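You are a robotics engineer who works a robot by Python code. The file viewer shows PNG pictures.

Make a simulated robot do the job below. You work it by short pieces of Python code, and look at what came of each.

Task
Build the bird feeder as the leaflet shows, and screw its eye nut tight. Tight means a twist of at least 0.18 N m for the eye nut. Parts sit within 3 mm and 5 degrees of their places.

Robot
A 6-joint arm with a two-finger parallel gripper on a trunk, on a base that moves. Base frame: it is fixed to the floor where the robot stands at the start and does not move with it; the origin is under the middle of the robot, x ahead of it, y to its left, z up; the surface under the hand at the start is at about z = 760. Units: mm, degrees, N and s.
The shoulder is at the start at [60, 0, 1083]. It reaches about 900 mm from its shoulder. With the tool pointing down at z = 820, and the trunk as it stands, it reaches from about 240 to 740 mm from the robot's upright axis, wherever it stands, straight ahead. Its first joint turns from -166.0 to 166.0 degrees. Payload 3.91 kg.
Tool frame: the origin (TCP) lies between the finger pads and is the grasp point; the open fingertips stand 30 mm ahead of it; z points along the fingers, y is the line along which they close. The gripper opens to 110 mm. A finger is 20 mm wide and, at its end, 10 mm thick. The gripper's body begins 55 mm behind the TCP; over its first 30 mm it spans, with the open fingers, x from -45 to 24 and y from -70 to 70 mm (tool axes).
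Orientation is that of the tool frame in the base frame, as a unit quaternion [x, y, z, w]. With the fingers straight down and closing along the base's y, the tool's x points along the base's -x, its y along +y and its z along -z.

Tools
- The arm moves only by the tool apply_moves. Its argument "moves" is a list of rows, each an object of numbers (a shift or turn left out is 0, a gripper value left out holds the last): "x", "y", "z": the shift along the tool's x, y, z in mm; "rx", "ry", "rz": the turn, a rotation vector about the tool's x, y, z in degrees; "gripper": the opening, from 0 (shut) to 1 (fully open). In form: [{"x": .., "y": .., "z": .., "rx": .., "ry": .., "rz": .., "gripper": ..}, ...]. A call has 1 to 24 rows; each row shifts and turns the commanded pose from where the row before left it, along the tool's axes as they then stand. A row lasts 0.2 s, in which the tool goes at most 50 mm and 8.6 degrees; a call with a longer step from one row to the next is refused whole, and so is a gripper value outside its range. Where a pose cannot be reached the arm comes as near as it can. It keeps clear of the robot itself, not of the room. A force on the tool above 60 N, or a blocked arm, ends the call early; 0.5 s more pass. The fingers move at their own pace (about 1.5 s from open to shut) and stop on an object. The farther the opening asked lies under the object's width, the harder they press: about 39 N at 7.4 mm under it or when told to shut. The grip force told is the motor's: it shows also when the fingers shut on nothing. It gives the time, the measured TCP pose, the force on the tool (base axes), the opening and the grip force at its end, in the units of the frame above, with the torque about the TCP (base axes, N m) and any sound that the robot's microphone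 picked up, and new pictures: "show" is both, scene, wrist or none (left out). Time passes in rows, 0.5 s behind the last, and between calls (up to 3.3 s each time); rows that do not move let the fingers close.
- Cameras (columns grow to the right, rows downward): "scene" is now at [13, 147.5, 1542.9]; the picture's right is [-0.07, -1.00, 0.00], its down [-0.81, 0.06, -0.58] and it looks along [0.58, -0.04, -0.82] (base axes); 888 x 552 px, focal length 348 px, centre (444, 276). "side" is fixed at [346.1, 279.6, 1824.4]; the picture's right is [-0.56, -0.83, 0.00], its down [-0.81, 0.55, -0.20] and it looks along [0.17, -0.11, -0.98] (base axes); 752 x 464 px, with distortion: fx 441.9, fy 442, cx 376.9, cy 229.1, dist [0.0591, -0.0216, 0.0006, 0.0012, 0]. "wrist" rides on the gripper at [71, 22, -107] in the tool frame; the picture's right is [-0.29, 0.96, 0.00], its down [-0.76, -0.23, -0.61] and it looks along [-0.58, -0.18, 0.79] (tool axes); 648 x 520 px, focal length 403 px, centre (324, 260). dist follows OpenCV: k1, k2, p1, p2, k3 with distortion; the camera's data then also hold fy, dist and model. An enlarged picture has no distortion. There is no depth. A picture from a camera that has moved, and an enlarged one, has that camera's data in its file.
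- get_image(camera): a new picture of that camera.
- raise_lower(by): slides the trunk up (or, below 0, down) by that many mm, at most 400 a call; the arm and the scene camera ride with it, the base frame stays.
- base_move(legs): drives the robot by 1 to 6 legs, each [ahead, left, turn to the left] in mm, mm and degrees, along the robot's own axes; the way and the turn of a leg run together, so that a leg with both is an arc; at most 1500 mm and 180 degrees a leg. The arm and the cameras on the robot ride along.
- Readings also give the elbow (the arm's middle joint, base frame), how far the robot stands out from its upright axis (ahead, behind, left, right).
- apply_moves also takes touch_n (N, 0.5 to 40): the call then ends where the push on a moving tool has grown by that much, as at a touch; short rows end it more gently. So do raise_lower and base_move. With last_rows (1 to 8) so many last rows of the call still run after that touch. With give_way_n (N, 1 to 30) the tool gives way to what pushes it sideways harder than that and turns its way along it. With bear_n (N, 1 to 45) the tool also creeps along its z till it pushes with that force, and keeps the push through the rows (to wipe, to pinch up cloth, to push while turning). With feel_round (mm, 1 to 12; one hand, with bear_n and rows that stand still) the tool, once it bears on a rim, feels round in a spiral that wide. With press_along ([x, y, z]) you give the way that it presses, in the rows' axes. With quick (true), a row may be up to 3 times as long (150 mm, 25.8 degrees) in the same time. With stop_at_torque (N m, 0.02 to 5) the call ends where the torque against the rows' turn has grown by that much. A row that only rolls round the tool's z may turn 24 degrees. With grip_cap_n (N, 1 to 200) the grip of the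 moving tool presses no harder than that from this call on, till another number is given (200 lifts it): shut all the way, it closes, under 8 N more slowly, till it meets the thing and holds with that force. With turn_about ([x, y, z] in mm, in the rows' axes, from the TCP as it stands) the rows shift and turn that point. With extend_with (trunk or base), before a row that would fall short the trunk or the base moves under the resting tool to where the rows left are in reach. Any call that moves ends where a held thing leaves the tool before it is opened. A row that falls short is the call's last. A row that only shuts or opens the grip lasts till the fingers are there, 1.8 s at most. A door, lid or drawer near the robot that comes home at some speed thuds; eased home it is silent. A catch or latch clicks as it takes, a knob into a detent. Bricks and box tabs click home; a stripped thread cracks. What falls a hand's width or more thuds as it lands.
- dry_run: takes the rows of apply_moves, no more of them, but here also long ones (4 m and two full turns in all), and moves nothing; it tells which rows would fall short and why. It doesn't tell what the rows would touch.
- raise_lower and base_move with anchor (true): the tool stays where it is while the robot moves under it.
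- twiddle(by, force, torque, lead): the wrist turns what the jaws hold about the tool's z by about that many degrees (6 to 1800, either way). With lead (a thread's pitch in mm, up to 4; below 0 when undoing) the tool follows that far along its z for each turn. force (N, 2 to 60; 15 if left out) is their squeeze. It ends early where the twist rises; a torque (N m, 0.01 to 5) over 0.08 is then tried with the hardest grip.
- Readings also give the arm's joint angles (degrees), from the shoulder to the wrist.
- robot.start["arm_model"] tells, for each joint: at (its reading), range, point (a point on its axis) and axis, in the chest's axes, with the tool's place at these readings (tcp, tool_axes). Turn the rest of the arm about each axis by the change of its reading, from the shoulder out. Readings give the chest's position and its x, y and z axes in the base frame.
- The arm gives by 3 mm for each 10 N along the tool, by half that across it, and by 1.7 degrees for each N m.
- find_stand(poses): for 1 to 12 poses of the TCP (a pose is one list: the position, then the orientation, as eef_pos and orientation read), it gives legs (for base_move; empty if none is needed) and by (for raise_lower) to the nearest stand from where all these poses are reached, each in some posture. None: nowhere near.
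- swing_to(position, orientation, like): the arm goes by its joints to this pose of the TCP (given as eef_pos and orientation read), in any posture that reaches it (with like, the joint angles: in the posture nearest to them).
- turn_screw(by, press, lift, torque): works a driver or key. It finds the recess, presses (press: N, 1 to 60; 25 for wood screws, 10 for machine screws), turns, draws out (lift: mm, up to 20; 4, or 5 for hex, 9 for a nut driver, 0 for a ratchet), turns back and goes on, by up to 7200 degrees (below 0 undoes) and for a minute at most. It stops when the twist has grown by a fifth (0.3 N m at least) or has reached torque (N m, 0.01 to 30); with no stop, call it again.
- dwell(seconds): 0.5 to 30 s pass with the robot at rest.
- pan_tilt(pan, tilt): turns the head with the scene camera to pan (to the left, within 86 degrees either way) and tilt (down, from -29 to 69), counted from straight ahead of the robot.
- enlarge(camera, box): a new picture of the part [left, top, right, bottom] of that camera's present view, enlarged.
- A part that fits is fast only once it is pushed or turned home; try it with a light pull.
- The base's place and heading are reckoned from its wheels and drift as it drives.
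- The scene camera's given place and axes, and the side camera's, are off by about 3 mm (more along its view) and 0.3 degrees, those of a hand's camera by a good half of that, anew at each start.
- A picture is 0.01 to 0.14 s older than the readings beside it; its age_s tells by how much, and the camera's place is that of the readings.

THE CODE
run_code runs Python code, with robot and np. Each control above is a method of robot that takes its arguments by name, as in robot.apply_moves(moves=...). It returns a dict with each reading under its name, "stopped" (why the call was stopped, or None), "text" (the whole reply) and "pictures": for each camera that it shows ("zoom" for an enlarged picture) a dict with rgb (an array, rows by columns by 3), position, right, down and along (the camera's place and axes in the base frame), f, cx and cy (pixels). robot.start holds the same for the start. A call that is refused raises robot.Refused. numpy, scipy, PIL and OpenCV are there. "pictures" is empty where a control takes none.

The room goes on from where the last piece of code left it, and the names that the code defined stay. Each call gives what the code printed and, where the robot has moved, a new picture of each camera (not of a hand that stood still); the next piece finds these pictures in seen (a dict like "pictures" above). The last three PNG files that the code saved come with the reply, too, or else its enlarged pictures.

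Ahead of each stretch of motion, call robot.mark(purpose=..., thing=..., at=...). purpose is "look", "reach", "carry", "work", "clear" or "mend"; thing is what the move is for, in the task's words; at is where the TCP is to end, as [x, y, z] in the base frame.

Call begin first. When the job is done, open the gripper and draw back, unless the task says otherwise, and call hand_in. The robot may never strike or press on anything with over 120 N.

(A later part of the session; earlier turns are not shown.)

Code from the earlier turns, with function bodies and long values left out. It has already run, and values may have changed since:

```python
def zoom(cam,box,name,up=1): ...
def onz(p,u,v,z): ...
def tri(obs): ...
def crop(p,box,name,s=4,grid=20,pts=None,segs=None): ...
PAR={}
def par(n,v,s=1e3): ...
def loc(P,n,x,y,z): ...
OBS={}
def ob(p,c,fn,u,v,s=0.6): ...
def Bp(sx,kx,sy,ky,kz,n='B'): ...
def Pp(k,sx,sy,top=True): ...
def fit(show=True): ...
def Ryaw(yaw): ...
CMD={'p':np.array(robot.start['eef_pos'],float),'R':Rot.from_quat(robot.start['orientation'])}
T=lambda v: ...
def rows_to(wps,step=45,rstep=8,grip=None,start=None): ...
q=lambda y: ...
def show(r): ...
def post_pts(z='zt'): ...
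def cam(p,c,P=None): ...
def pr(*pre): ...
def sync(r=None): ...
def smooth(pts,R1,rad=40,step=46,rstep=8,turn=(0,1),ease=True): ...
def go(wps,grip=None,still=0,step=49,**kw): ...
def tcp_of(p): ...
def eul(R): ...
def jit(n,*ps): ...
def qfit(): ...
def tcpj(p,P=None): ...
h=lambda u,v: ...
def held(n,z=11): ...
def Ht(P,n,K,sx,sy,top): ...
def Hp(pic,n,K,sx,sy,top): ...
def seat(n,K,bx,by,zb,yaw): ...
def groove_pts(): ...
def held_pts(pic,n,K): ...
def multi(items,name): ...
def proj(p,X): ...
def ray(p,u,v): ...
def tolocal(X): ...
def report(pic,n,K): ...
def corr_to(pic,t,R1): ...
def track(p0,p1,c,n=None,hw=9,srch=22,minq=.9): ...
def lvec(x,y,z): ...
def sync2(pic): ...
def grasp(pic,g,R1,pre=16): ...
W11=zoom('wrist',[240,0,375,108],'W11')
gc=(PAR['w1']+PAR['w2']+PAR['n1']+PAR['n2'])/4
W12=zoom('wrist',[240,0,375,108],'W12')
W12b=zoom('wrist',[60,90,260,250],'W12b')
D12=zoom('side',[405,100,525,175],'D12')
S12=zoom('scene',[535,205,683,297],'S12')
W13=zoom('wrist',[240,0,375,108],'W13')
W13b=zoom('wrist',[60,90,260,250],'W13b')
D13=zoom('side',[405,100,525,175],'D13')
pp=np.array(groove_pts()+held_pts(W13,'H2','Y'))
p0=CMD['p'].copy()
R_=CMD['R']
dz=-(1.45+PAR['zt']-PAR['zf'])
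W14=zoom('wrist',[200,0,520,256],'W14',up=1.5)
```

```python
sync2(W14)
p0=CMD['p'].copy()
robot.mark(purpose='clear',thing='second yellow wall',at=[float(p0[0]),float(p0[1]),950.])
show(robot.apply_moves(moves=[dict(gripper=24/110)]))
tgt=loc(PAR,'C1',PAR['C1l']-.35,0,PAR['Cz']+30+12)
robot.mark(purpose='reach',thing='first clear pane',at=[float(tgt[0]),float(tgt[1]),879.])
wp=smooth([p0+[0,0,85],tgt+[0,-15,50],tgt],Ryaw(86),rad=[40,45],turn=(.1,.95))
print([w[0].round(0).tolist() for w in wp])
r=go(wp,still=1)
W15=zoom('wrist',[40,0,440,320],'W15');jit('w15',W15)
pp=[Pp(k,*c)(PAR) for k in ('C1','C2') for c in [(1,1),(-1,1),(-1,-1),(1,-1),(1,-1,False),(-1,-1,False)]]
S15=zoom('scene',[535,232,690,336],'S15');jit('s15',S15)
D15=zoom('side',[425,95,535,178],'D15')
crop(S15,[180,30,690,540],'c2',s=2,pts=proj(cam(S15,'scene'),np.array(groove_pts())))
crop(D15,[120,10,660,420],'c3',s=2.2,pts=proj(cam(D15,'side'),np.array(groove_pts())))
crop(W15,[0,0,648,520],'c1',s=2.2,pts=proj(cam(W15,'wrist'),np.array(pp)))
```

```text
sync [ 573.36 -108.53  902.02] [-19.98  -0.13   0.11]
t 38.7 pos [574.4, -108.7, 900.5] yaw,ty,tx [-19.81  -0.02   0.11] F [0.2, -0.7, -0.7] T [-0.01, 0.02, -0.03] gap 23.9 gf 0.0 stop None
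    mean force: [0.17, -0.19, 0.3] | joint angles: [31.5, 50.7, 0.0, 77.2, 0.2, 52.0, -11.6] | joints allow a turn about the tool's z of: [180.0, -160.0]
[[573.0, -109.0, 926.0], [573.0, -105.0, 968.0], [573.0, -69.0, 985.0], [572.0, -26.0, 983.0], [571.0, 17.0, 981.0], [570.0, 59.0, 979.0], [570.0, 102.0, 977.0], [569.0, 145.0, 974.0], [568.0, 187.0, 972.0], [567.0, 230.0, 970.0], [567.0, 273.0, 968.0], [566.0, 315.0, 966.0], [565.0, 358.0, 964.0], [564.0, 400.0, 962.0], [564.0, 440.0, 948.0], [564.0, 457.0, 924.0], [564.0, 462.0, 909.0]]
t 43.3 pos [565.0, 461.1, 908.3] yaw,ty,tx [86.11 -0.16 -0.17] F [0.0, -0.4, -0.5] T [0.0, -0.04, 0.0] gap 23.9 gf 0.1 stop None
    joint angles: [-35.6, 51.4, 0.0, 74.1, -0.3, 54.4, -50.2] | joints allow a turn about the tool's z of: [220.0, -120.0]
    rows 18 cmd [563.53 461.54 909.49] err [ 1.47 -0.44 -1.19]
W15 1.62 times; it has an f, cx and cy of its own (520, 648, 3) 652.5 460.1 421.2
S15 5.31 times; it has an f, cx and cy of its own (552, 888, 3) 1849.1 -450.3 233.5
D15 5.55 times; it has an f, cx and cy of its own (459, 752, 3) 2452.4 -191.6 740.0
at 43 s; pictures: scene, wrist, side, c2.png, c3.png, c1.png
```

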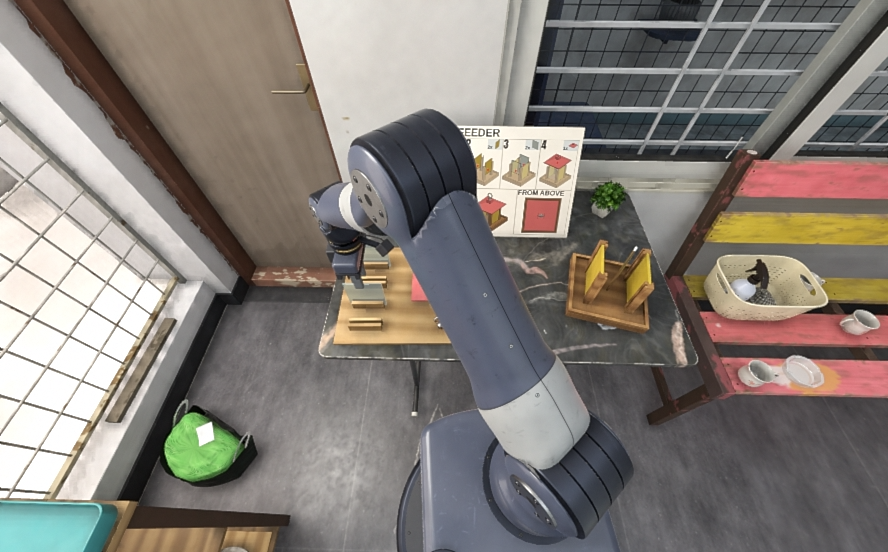

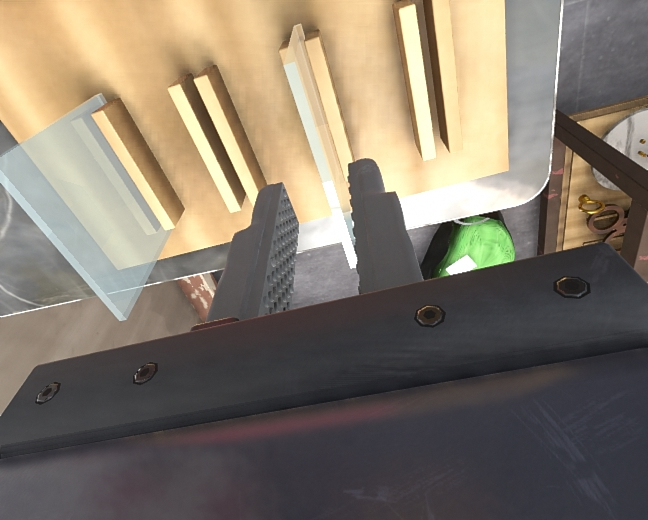

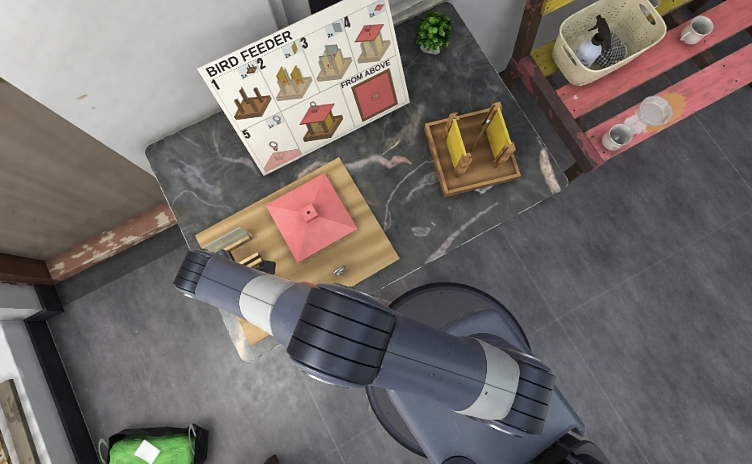

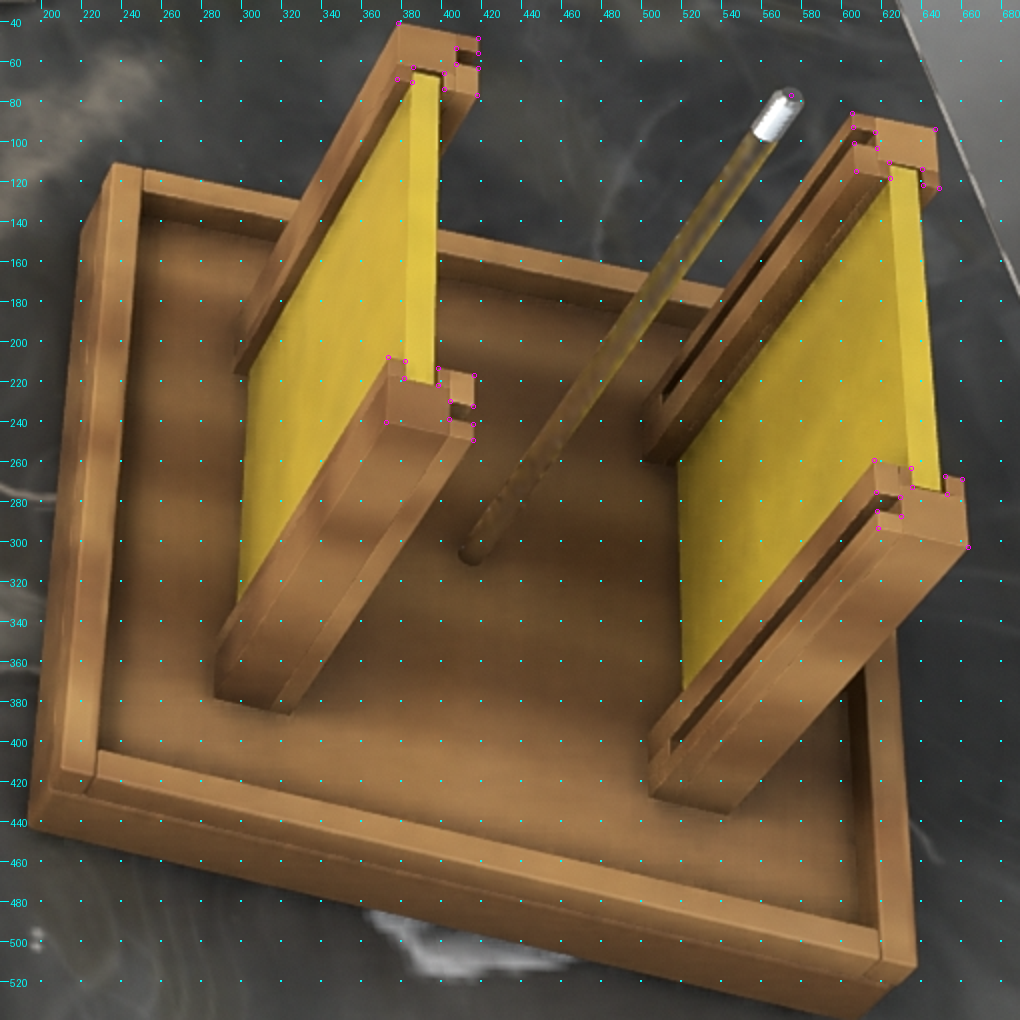

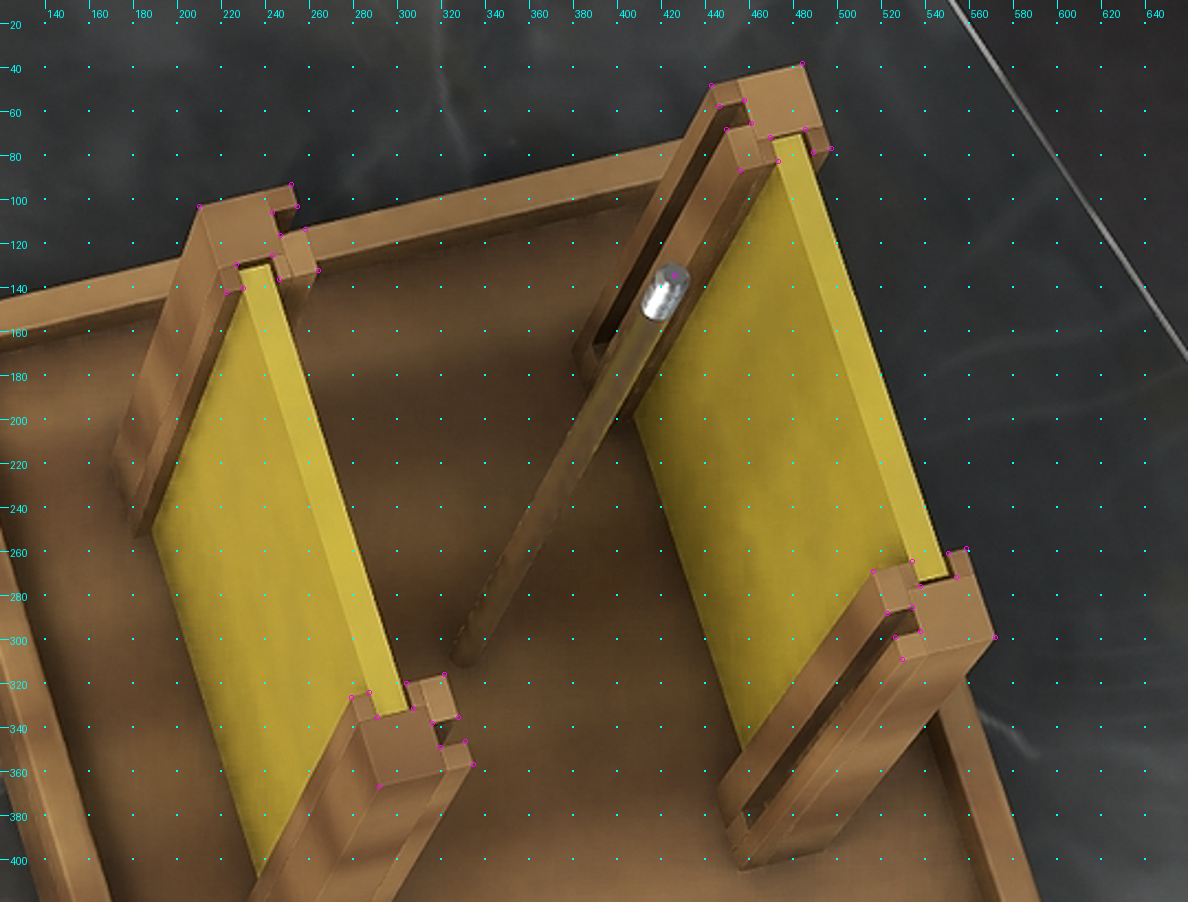

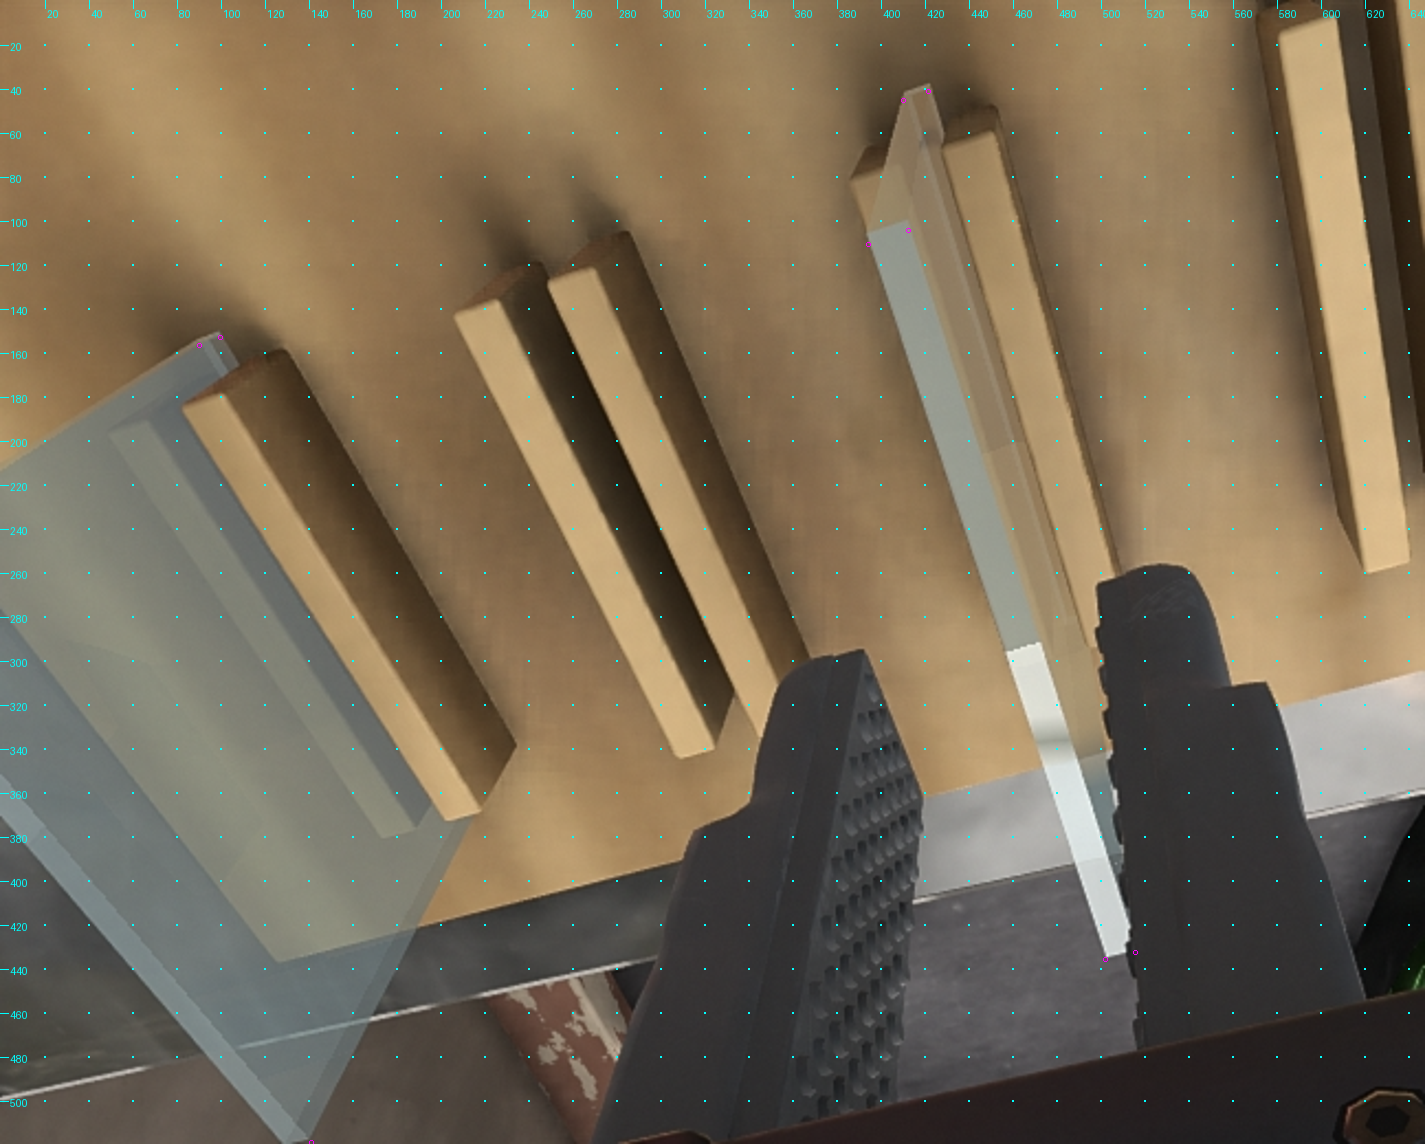

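```python
for k,c,u in [('C1',(1,-1),(393.7,105)),('C1',(-1,-1),(412,99)),('C1',(1,1),(502.5,434.3)),('C1',(1,-1,False),(410.5,41.3)),('C1',(-1,-1,False),(422,37.3)),('C2',(-1,-1,False),(99,149.8)),('C2',(-1,1),(139.5,516.5))]: ob(W15,'wrist',Pp(k,*c),*u)
qfit();a,b=tcpj(W15);print(a,eul(b),a-CMD['p'])
g=loc(PAR,'C1',PAR['C1l']-.35,0,PAR['Cz']+10.3);print(g)
robot.mark(purpose='reach',thing='first clear pane',at=[float(v) for v in g])
grasp(W15,g,Ryaw(90+PAR['C1a']))
W16=zoom('wrist',[240,0,375,108],'W16');W16b=zoom('wrist',[0,80,300,380],'W16b');jit('w16',W16,W16b)
held('H3',9.8)
pp=np.array([Pp(k,*c)(PAR) for k in ('C2',) for c in [(1,1),(-1,1),(-1,-1),(1,-1),(-1,-1,False)]]+held_pts(W16,'H3','C'))
crop(W16,[80,60,420,520],'c1',s=2.5,pts=proj(cam(W16,'wrist'),pp))
crop(W16b,[0,0,348,520],'c2',s=2.5,pts=proj(cam(W16b,'wrist'),pp))
```

```text
['scene 8 rms px 0.11 max 0.21 0', 'wrist 4 rms px 0.3 max 0.46 3', 'wrist 6 rms px 0.31 max 0.62 2', 'wrist 7 rms px 0.24 max 0.71 2', '']
[562.99 461.99 908.36] [85.98 -0.   -0.16] [-0.54  0.45 -1.13]
[563.45 461.1  877.93]
t 44.9 pos [564.2, 460.6, 875.9] yaw,ty,tx [86.19 -0.08 -0.08] F [-1.2, -0.3, -0.7] T [-0.01, -0.01, 0.0] gap 2.5 gf 39.0 stop None
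    mean force: [0.19, 0.1, -0.06] | joint angles: [-35.4, 54.8, 0.0, 74.3, -0.1, 50.9, -50.6] | joints allow a turn about the tool's z of: [220.0, -120.0]
[563.99 460.65 879.06]
W16 4.80 times; it has an f, cx and cy of its own (520, 648, 3) 1933.4 403.2 1248.0
W16b 1.73 times; it has an f, cx and cy of its own (520, 648, 3) 698.2 561.6 312.0
at 45 s; pictures: scene, wrist, side, W16b.png, c1.png, c2.png
```

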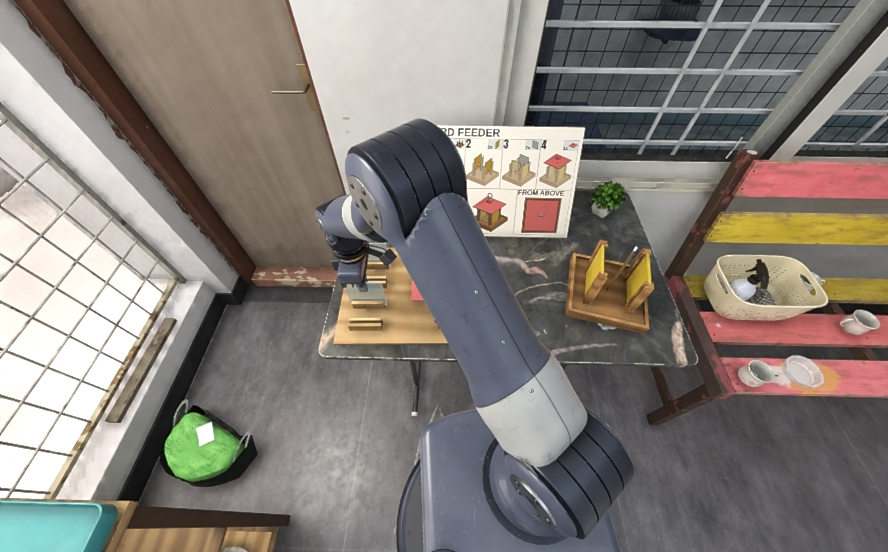

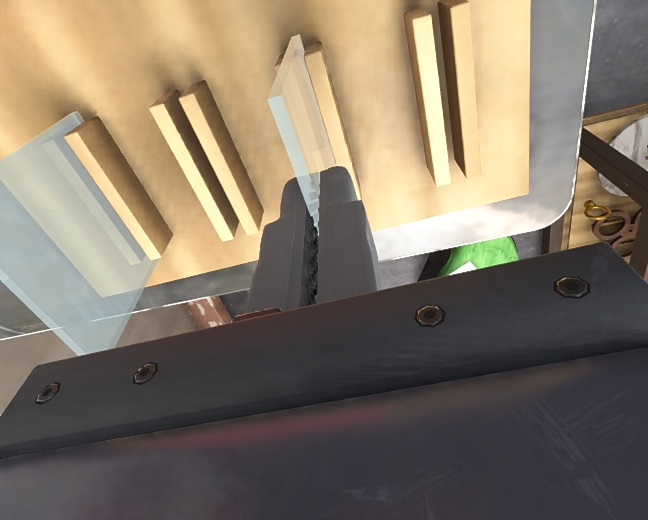

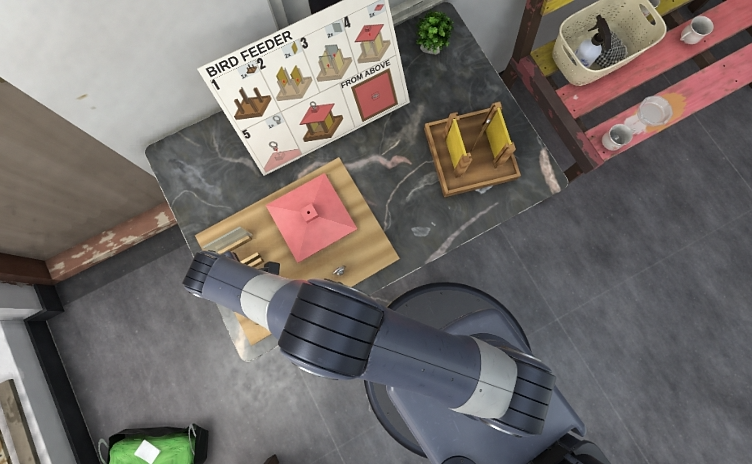

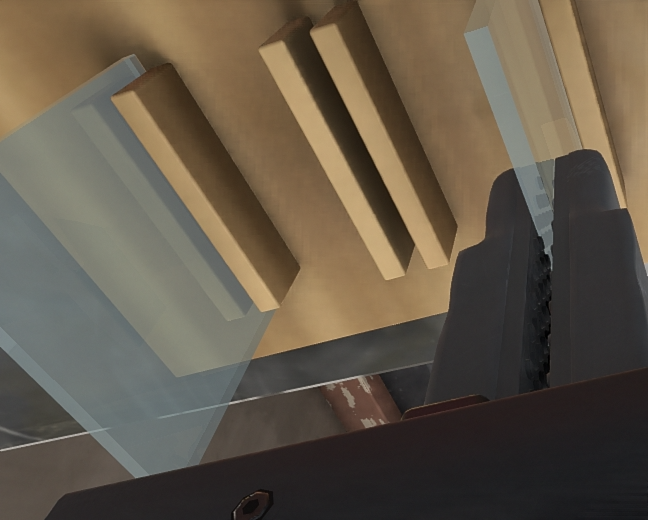

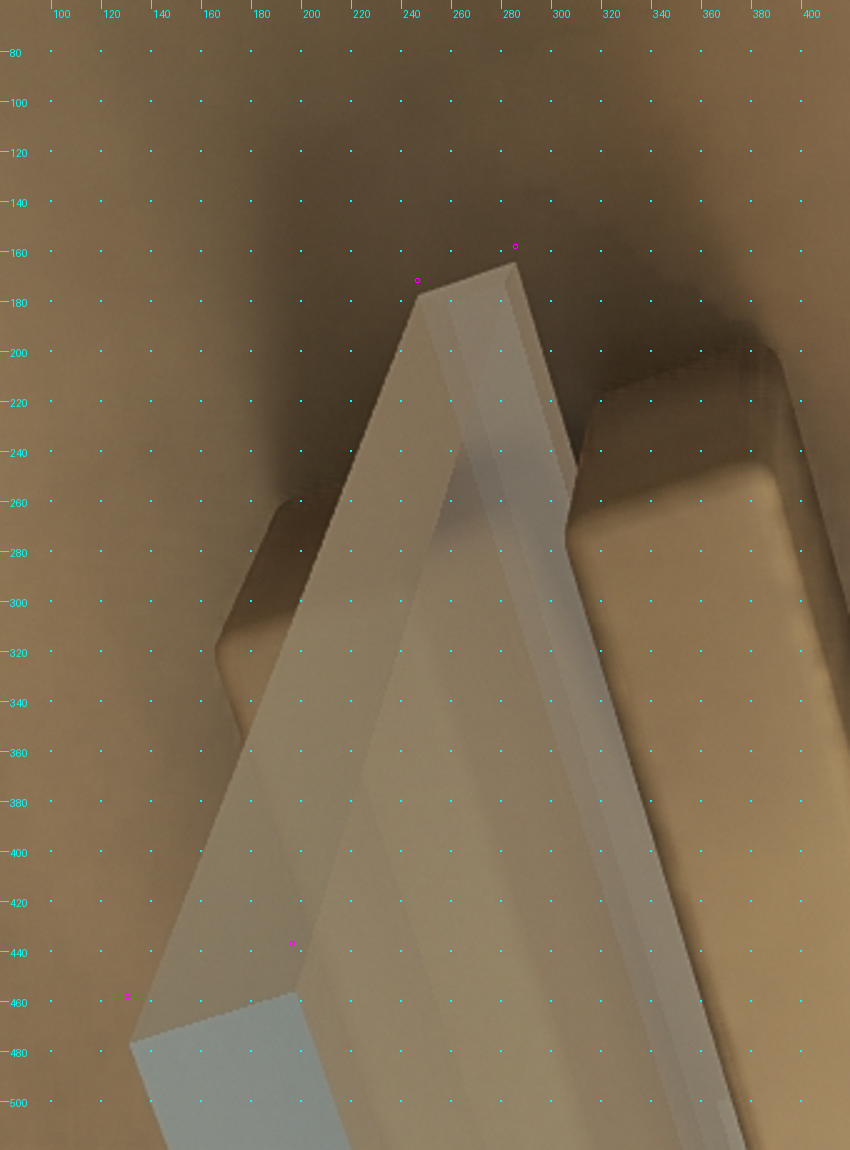

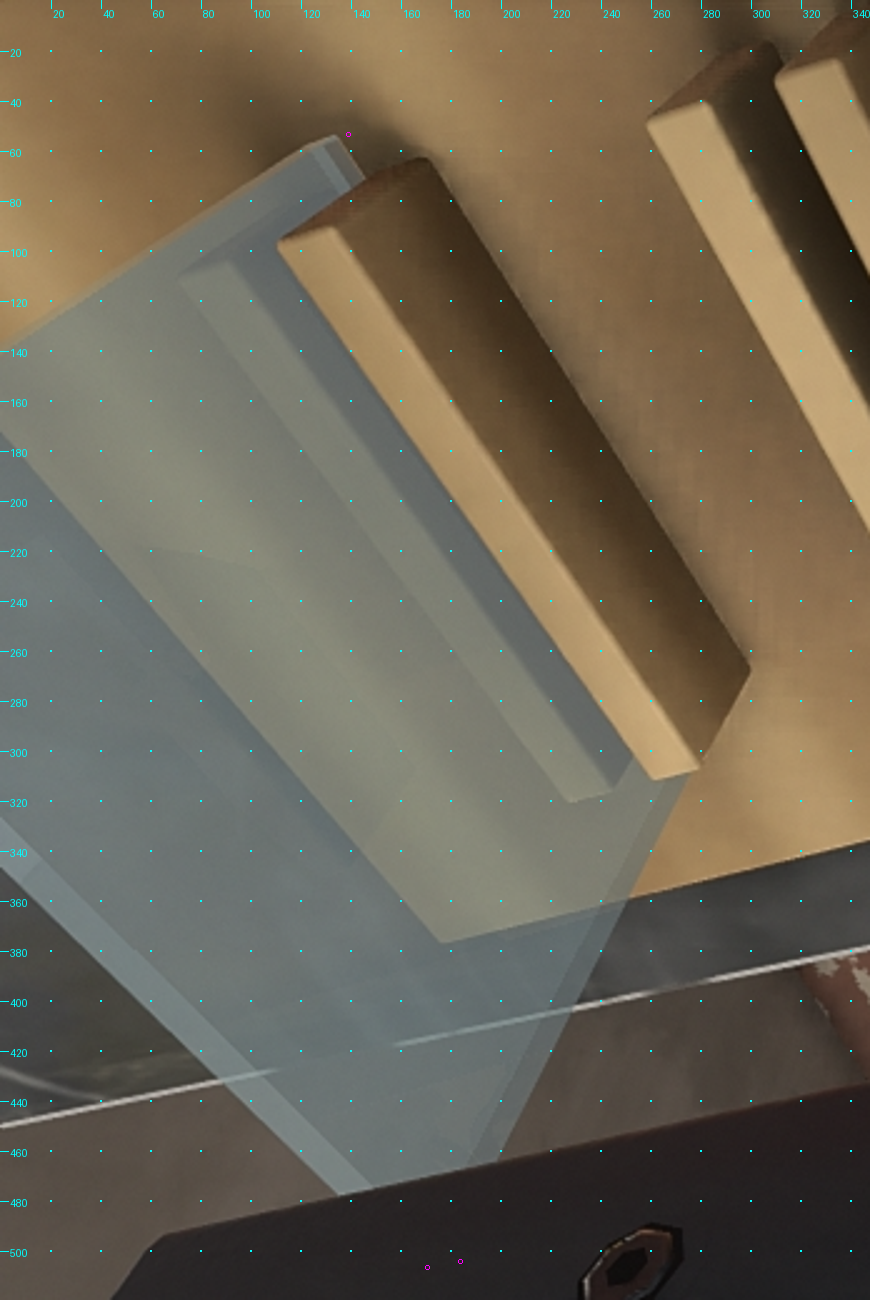

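```python
par('H3z',9.5,.6)
for c,u in [((1,-1,1),(131,477)),((1,1,1),(198,455.7)),((1,-1,0),(246.7,177.5)),((1,1,0),(285.8,164))]: ob(W16,'wrist',Hp(W16,'H3','C',*c),*u,.9)
qfit();pr('H3','n1','n2','Ct','pg','pw')
gc=(PAR['w1']+PAR['w2']+PAR['n1']+PAR['n2'])/4
t,R1=seat('H3','C',-gc,0,PAR['zt']+4.5,90);print(t,eul(R1))
OFF=np.array([0,0,-1.])
robot.mark(purpose='carry',thing='first clear pane',at=[float(t[0]),float(t[1]),901.])
p0=CMD['p']
wp=smooth([p0+[0,0,115],t-OFF+[0,15,50],t-OFF],R1,rad=[70,40],turn=(.17,.8))
print(len(wp),[w[0].round(0).tolist() for w in wp])
r=go(wp,still=1)
W17=zoom('wrist',[240,0,375,108],'W17');W17b=zoom('wrist',[60,100,260,260],'W17b');jit('w17',W17,W17b)
D17=zoom('side',[435,110,555,185],'D17')
pp=np.array(groove_pts()+held_pts(W17,'H3','C'))
crop(W17,[100,0,420,520],'c1',s=2.5,pts=proj(cam(W17,'wrist'),pp))
crop(W17b,[0,0,648,520],'c2',s=2,pts=proj(cam(W17b,'wrist'),pp))
crop(D17,[160,60,620,360],'c3',s=3,pts=proj(cam(D17,'side'),pp))
```

```text
['wrist 4 rms px 0.3 max 0.46 3', 'wrist 6 rms px 0.31 max 0.62 2', 'wrist 7 rms px 0.25 max 0.7 2', 'wrist 4 rms px 0.13 max 0.29 0', '']
pg 45.98; n1 54.42; n2 49.58; pw 45.33; Ct 2.04; H3x -0.75; H3y -0.06; H3z 9.16; H3rx -0.03; H3ry 0.22; H3rz -0.03
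[ 506.7  -140.3  1005.89] [69.92 -0.1   0.2 ]
18 [[564.0, 461.0, 903.0], [564.0, 459.0, 947.0], [562.0, 438.0, 984.0], [558.0, 398.0, 1001.0], [554.0, 355.0, 1005.0], [549.0, 312.0, 1010.0], [545.0, 269.0, 1015.0], [541.0, 226.0, 1019.0], [537.0, 182.0, 1024.0], [533.0, 139.0, 1029.0], [528.0, 96.0, 1033.0], [524.0, 53.0, 1038.0], [520.0, 10.0, 1042.0], [516.0, -33.0, 1047.0], [511.0, -77.0, 1052.0], [508.0, -119.0, 1046.0], [507.0, -136.0, 1021.0], [507.0, -140.0, 1007.0]]
t 49.8 pos [504.6, -141.8, 1004.6] yaw,ty,tx [69.96 -0.38  0.26] F [0.4, 0.8, -0.9] T [0.01, 0.03, -0.02] gap 2.5 gf 38.8 stop None
    joint angles: [39.2, 35.9, 0.0, 82.2, 0.4, 61.8, -109.4] | joints allow a turn about the tool's z of: [280.0, -60.0]
    rows 19 cmd [ 506.7  -140.3  1006.89] err [-2.1  -1.5  -2.29]
W17 4.80 times; it has an f, cx and cy of its own (520, 648, 3) 1933.4 403.2 1248.0
W17b 3.24 times; it has an f, cx and cy of its own (520, 648, 3) 1305.0 855.4 519.2
D17 6.13 times; it has an f, cx and cy of its own (459, 752, 3) 2708.4 -341.3 726.5
at 50 s; pictures: scene, wrist, side, c1.png, c2.png, c3.png
```

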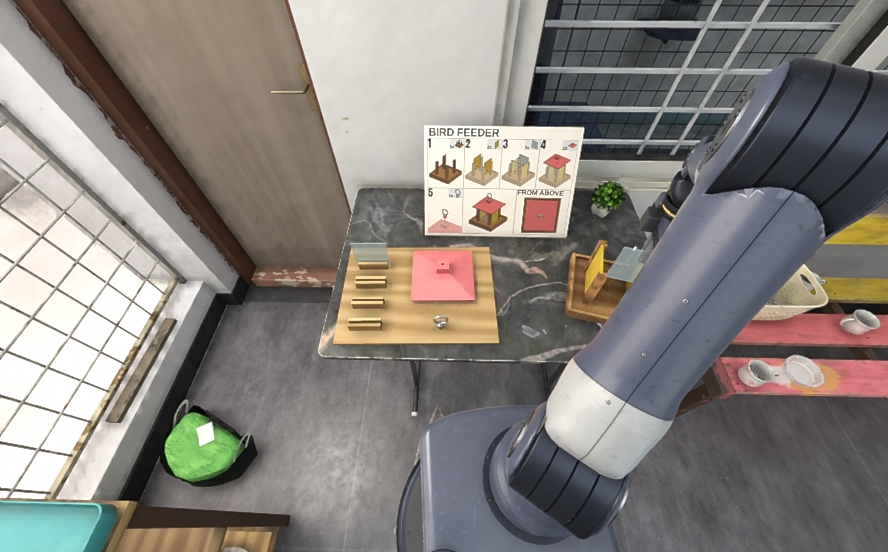

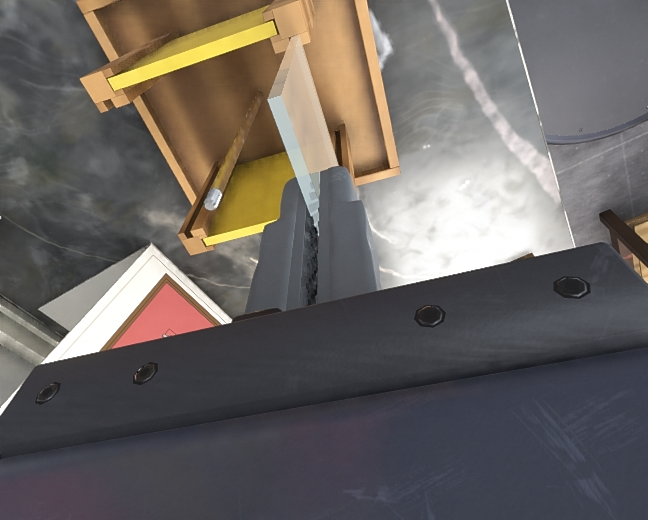

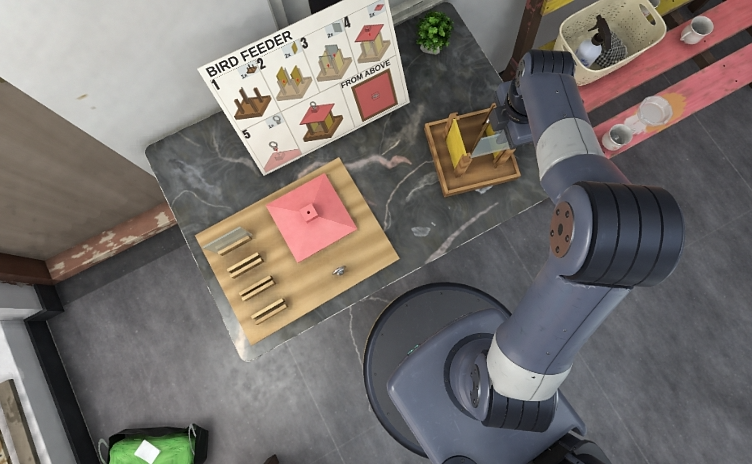

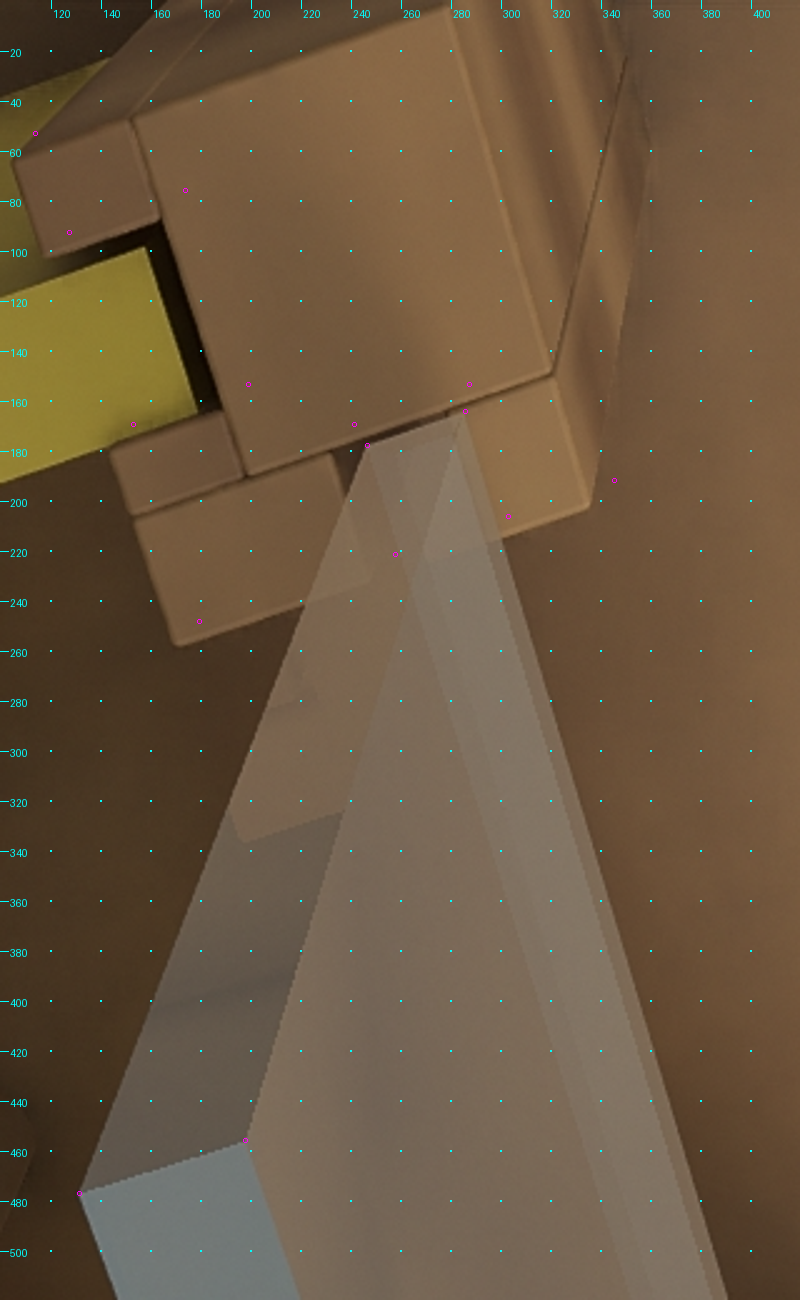

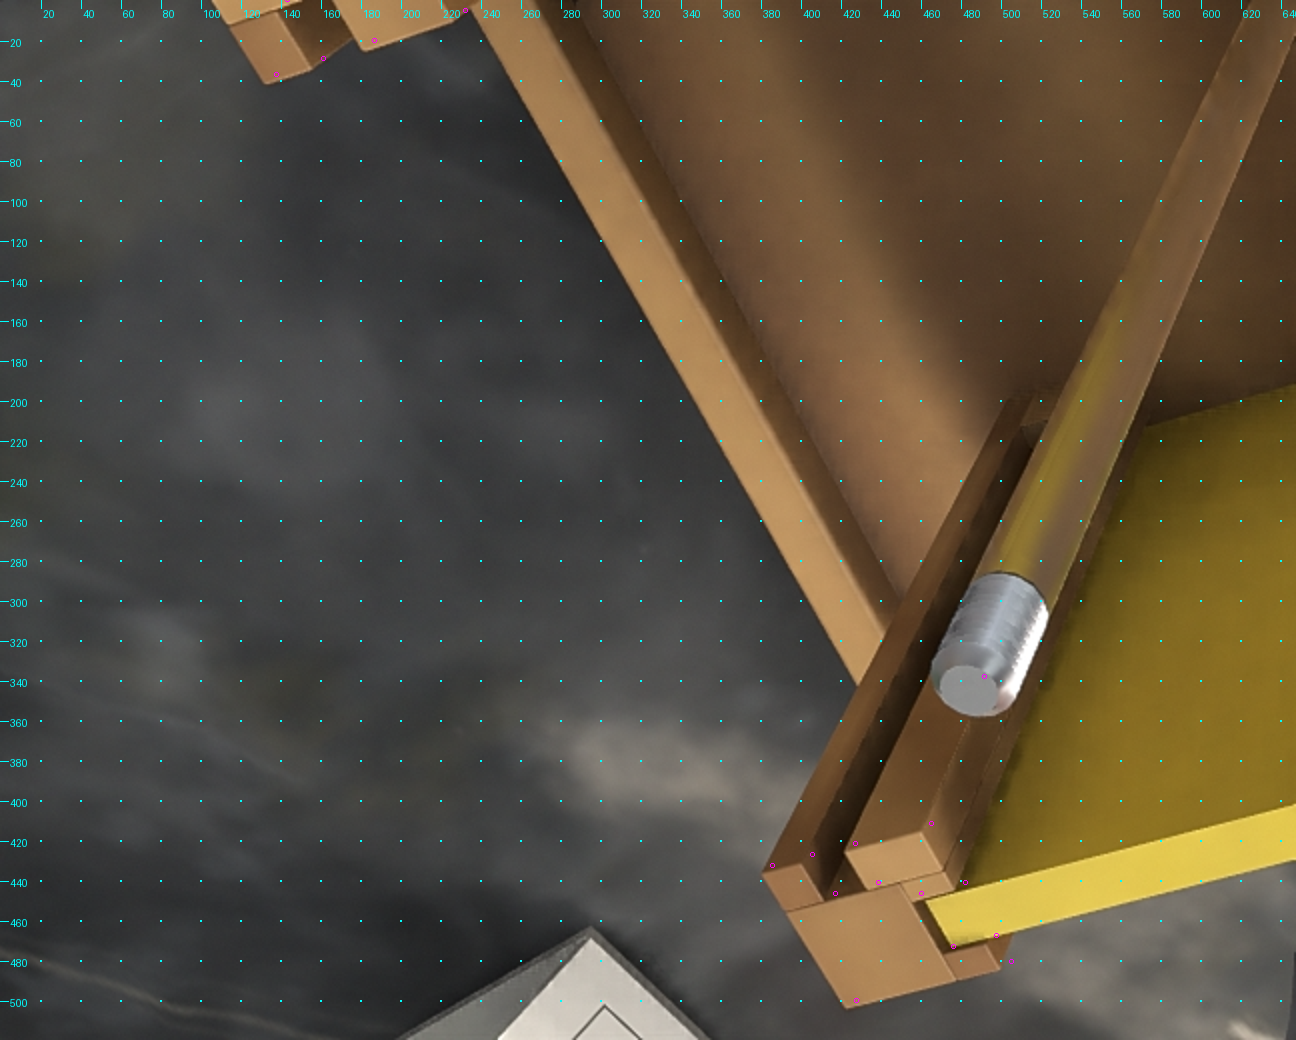

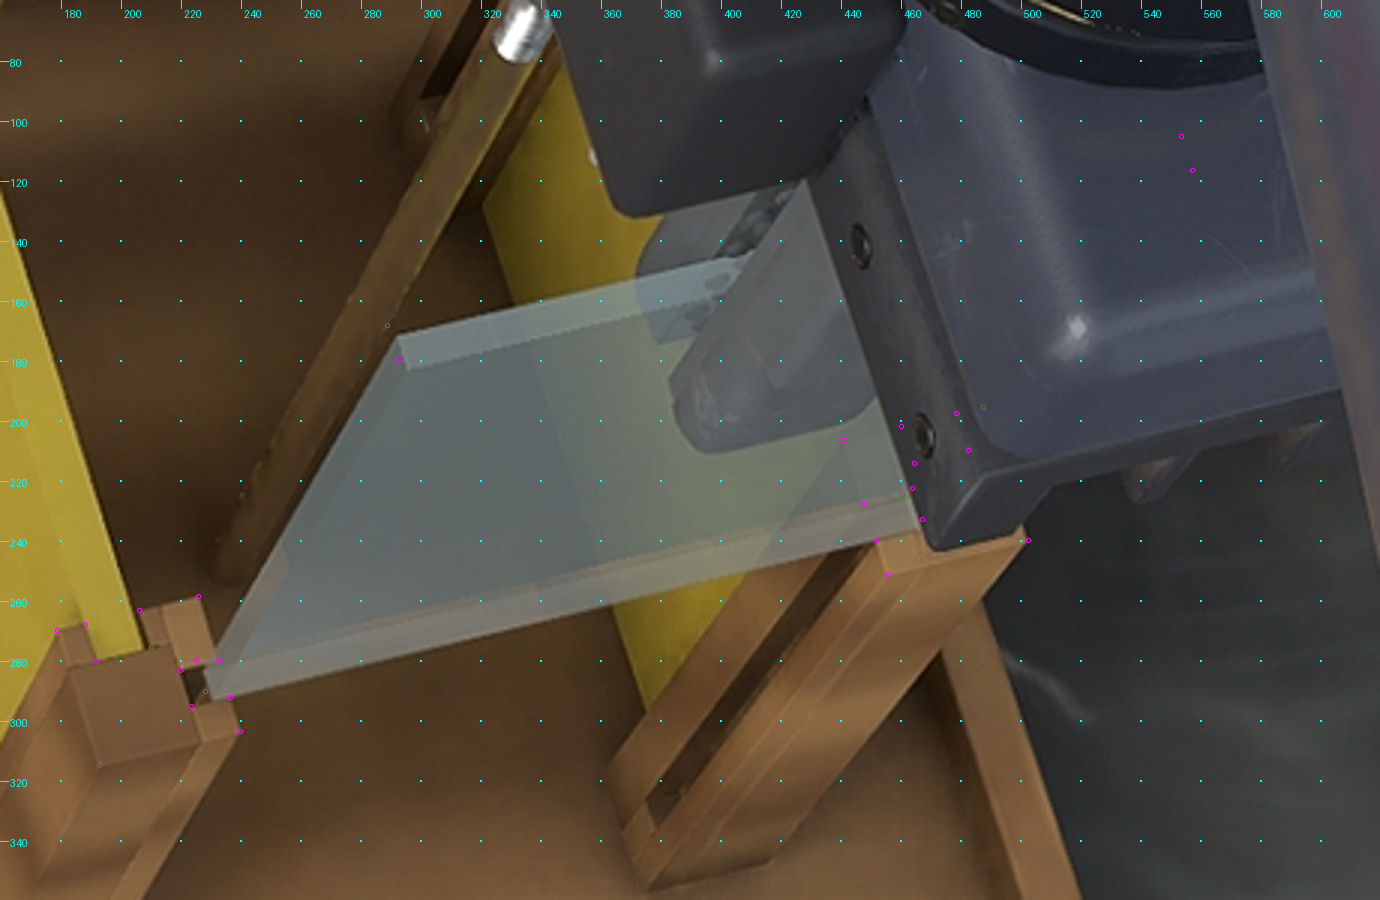

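```python
for a,u,v in [((-1,'pi',-1,'po','zt'),104.3,62.5),((-1,'pi',-1,'w1','zt'),117.5,102.7),((-1,'pg',-1,'w1','zt'),164,87),((-1,'pi',-1,'w2','zt'),143,178.5),((-1,'pi',-1,'pi','zt'),169.5,258.3),((-1,'po',-1,'pi','zt'),336,202),((-1,'n2',-1,'pg','zt'),232,179.8),((-1,'n1',-1,'pg','zt'),278.3,163.5)]: ob(W17,'wrist',Bp(*a),u,v,.9)
for a,u,v in [((1,'po',-1,'pi','zt'),132.3,42),((1,'n2',-1,'pi','zt'),180.5,25.3),((1,'po',1,'pi','zt'),380.7,436.3),((1,'n2',1,'pi','zt'),421.7,425.3),((1,'pi',1,'pi','zt'),460,415),((1,'po',1,'po','zt'),423,504),((1,'pi',1,'po','zt'),499.7,484),((0,0,0,0,'zrod'),484,344.5)]: ob(W17b,'wrist',Bp(*a),u,v,.8)
for c,u in [((-1,-1,1),(292,171.7)),((-1,1,1),(295.7,183.3)),((-1,1,0),(230.7,293)),((-1,-1,0),(227.3,282.5))]: ob(D17,'side',Hp(W17,'H3','C',*c),*u)
for a,u,v in [((-1,'po',1,'po','zt'),192.7,314.7),((-1,'po',1,'pi','zt'),239.7,303.3),((-1,'pi',1,'pi','zt'),225.7,258.3),((-1,'po',-1,'po','zt'),502,239.7),((-1,'po',-1,'pi','zt'),455.5,251)]: ob(D17,'side',Bp(*a),u,v)
qfit();report(W17,'H3','C');print(gc)
```

```text
['wrist 4 rms px 0.1 max 0.17 0', 'wrist 8 rms px 0.45 max 0.79 0', 'wrist 8 rms px 0.28 max 0.56 1', 'side 9 rms px 0.14 max 0.29 1', '']
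end 1 bottom [-53.55 -46.2    3.95] top [-53.82 -46.35 103.98]
end -1 bottom [-53.55  44.43   4.09] top [-53.82  44.28 104.12]
tcp [ 504.89 -140.63 1005.1 ] [69.9  -0.24  0.21] raw [ 506.08 -140.51 1005.49] [69.84 -0.23  0.2 ] off [-1.81 -0.33 -1.79] [69.92 -0.1   0.2 ]
51.997719565643976
at 50 s; pictures: none, as the robot has not moved
```

```python
r=go([(CMD['p']+lvec(1.55,.88,-2.4),CMD['R'])],still=1)
W18=zoom('wrist',[240,0,375,108],'W18');W18b=zoom('wrist',[60,100,260,260],'W18b');jit('w18',W18,W18b)
D18=zoom('side',[435,110,555,185],'D18')
track(W17,W18,'wrist',6,minq=.93);track(W17b,W18b,'wrist',7,srch=14)
qfit();report(W18,'H3','C')
pp=np.array(groove_pts()+held_pts(W18,'H3','C'))
crop(W18,[180,100,380,280],'c1',s=4,pts=proj(cam(W18,'wrist'),pp))
crop(D18,[170,230,290,330],'c2',s=7,grid=10,pts=proj(cam(D18,'side'),pp))
```

```text
t 50.4 pos [507.6, -139.5, 1001.6] yaw,ty,tx [69.96 -0.44  0.17] F [0.0, -1.0, -0.7] T [-0.06, 0.0, -0.02] gap 2.5 gf 38.9 stop None
    joint angles: [38.9, 36.3, 0.0, 82.1, 0.3, 61.5, -109.0] | joints allow a turn about the tool's z of: [280.0, -60.0]
    rows 2 cmd [ 508.46 -140.   1004.49] err [-0.86  0.5  -2.89]
W18 4.80 times; it has an f, cx and cy of its own (520, 648, 3) 1933.4 403.2 1248.0
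W18b 3.24 times; it has an f, cx and cy of its own (520, 648, 3) 1305.0 855.4 519.2
D18 6.13 times; it has an f, cx and cy of its own (459, 752, 3) 2708.4 -341.3 726.5
[None, (-1.1, -4.1), (-1.2, -3.8), (-2.2, -4.4), (-1.3, -3.3), (-0.6, -3.4)]
[(-1.9, -1.7), (-2.4, -2.0), (-0.7, -1.2), (-1.3, -1.1), (-1.1, -1.3), (-0.8, -0.8), (-1.1, -1.3)]
['wrist 8 rms px 0.28 max 0.55 1', 'side 9 rms px 0.14 max 0.29 1', 'wrist 5 rms px 0.36 max 0.75 2', 'wrist 7 rms px 0.23 max 0.51 1', '']
end 1 bottom [-51.49 -44.25   1.43] top [-51.82 -44.3  101.46]
end -1 bottom [-51.48  46.39   1.47] top [-51.82  46.33 101.51]
tcp [ 507.47 -139.44 1002.55] [69.9  -0.26  0.14] raw [ 507.36 -139.65 1002.7 ] [69.9  -0.25  0.1 ] off [-0.99  0.56 -1.93] [69.92 -0.1   0.2 ]
at 50 s; pictures: scene, wrist, side, D18.png, c1.png, c2.png
```

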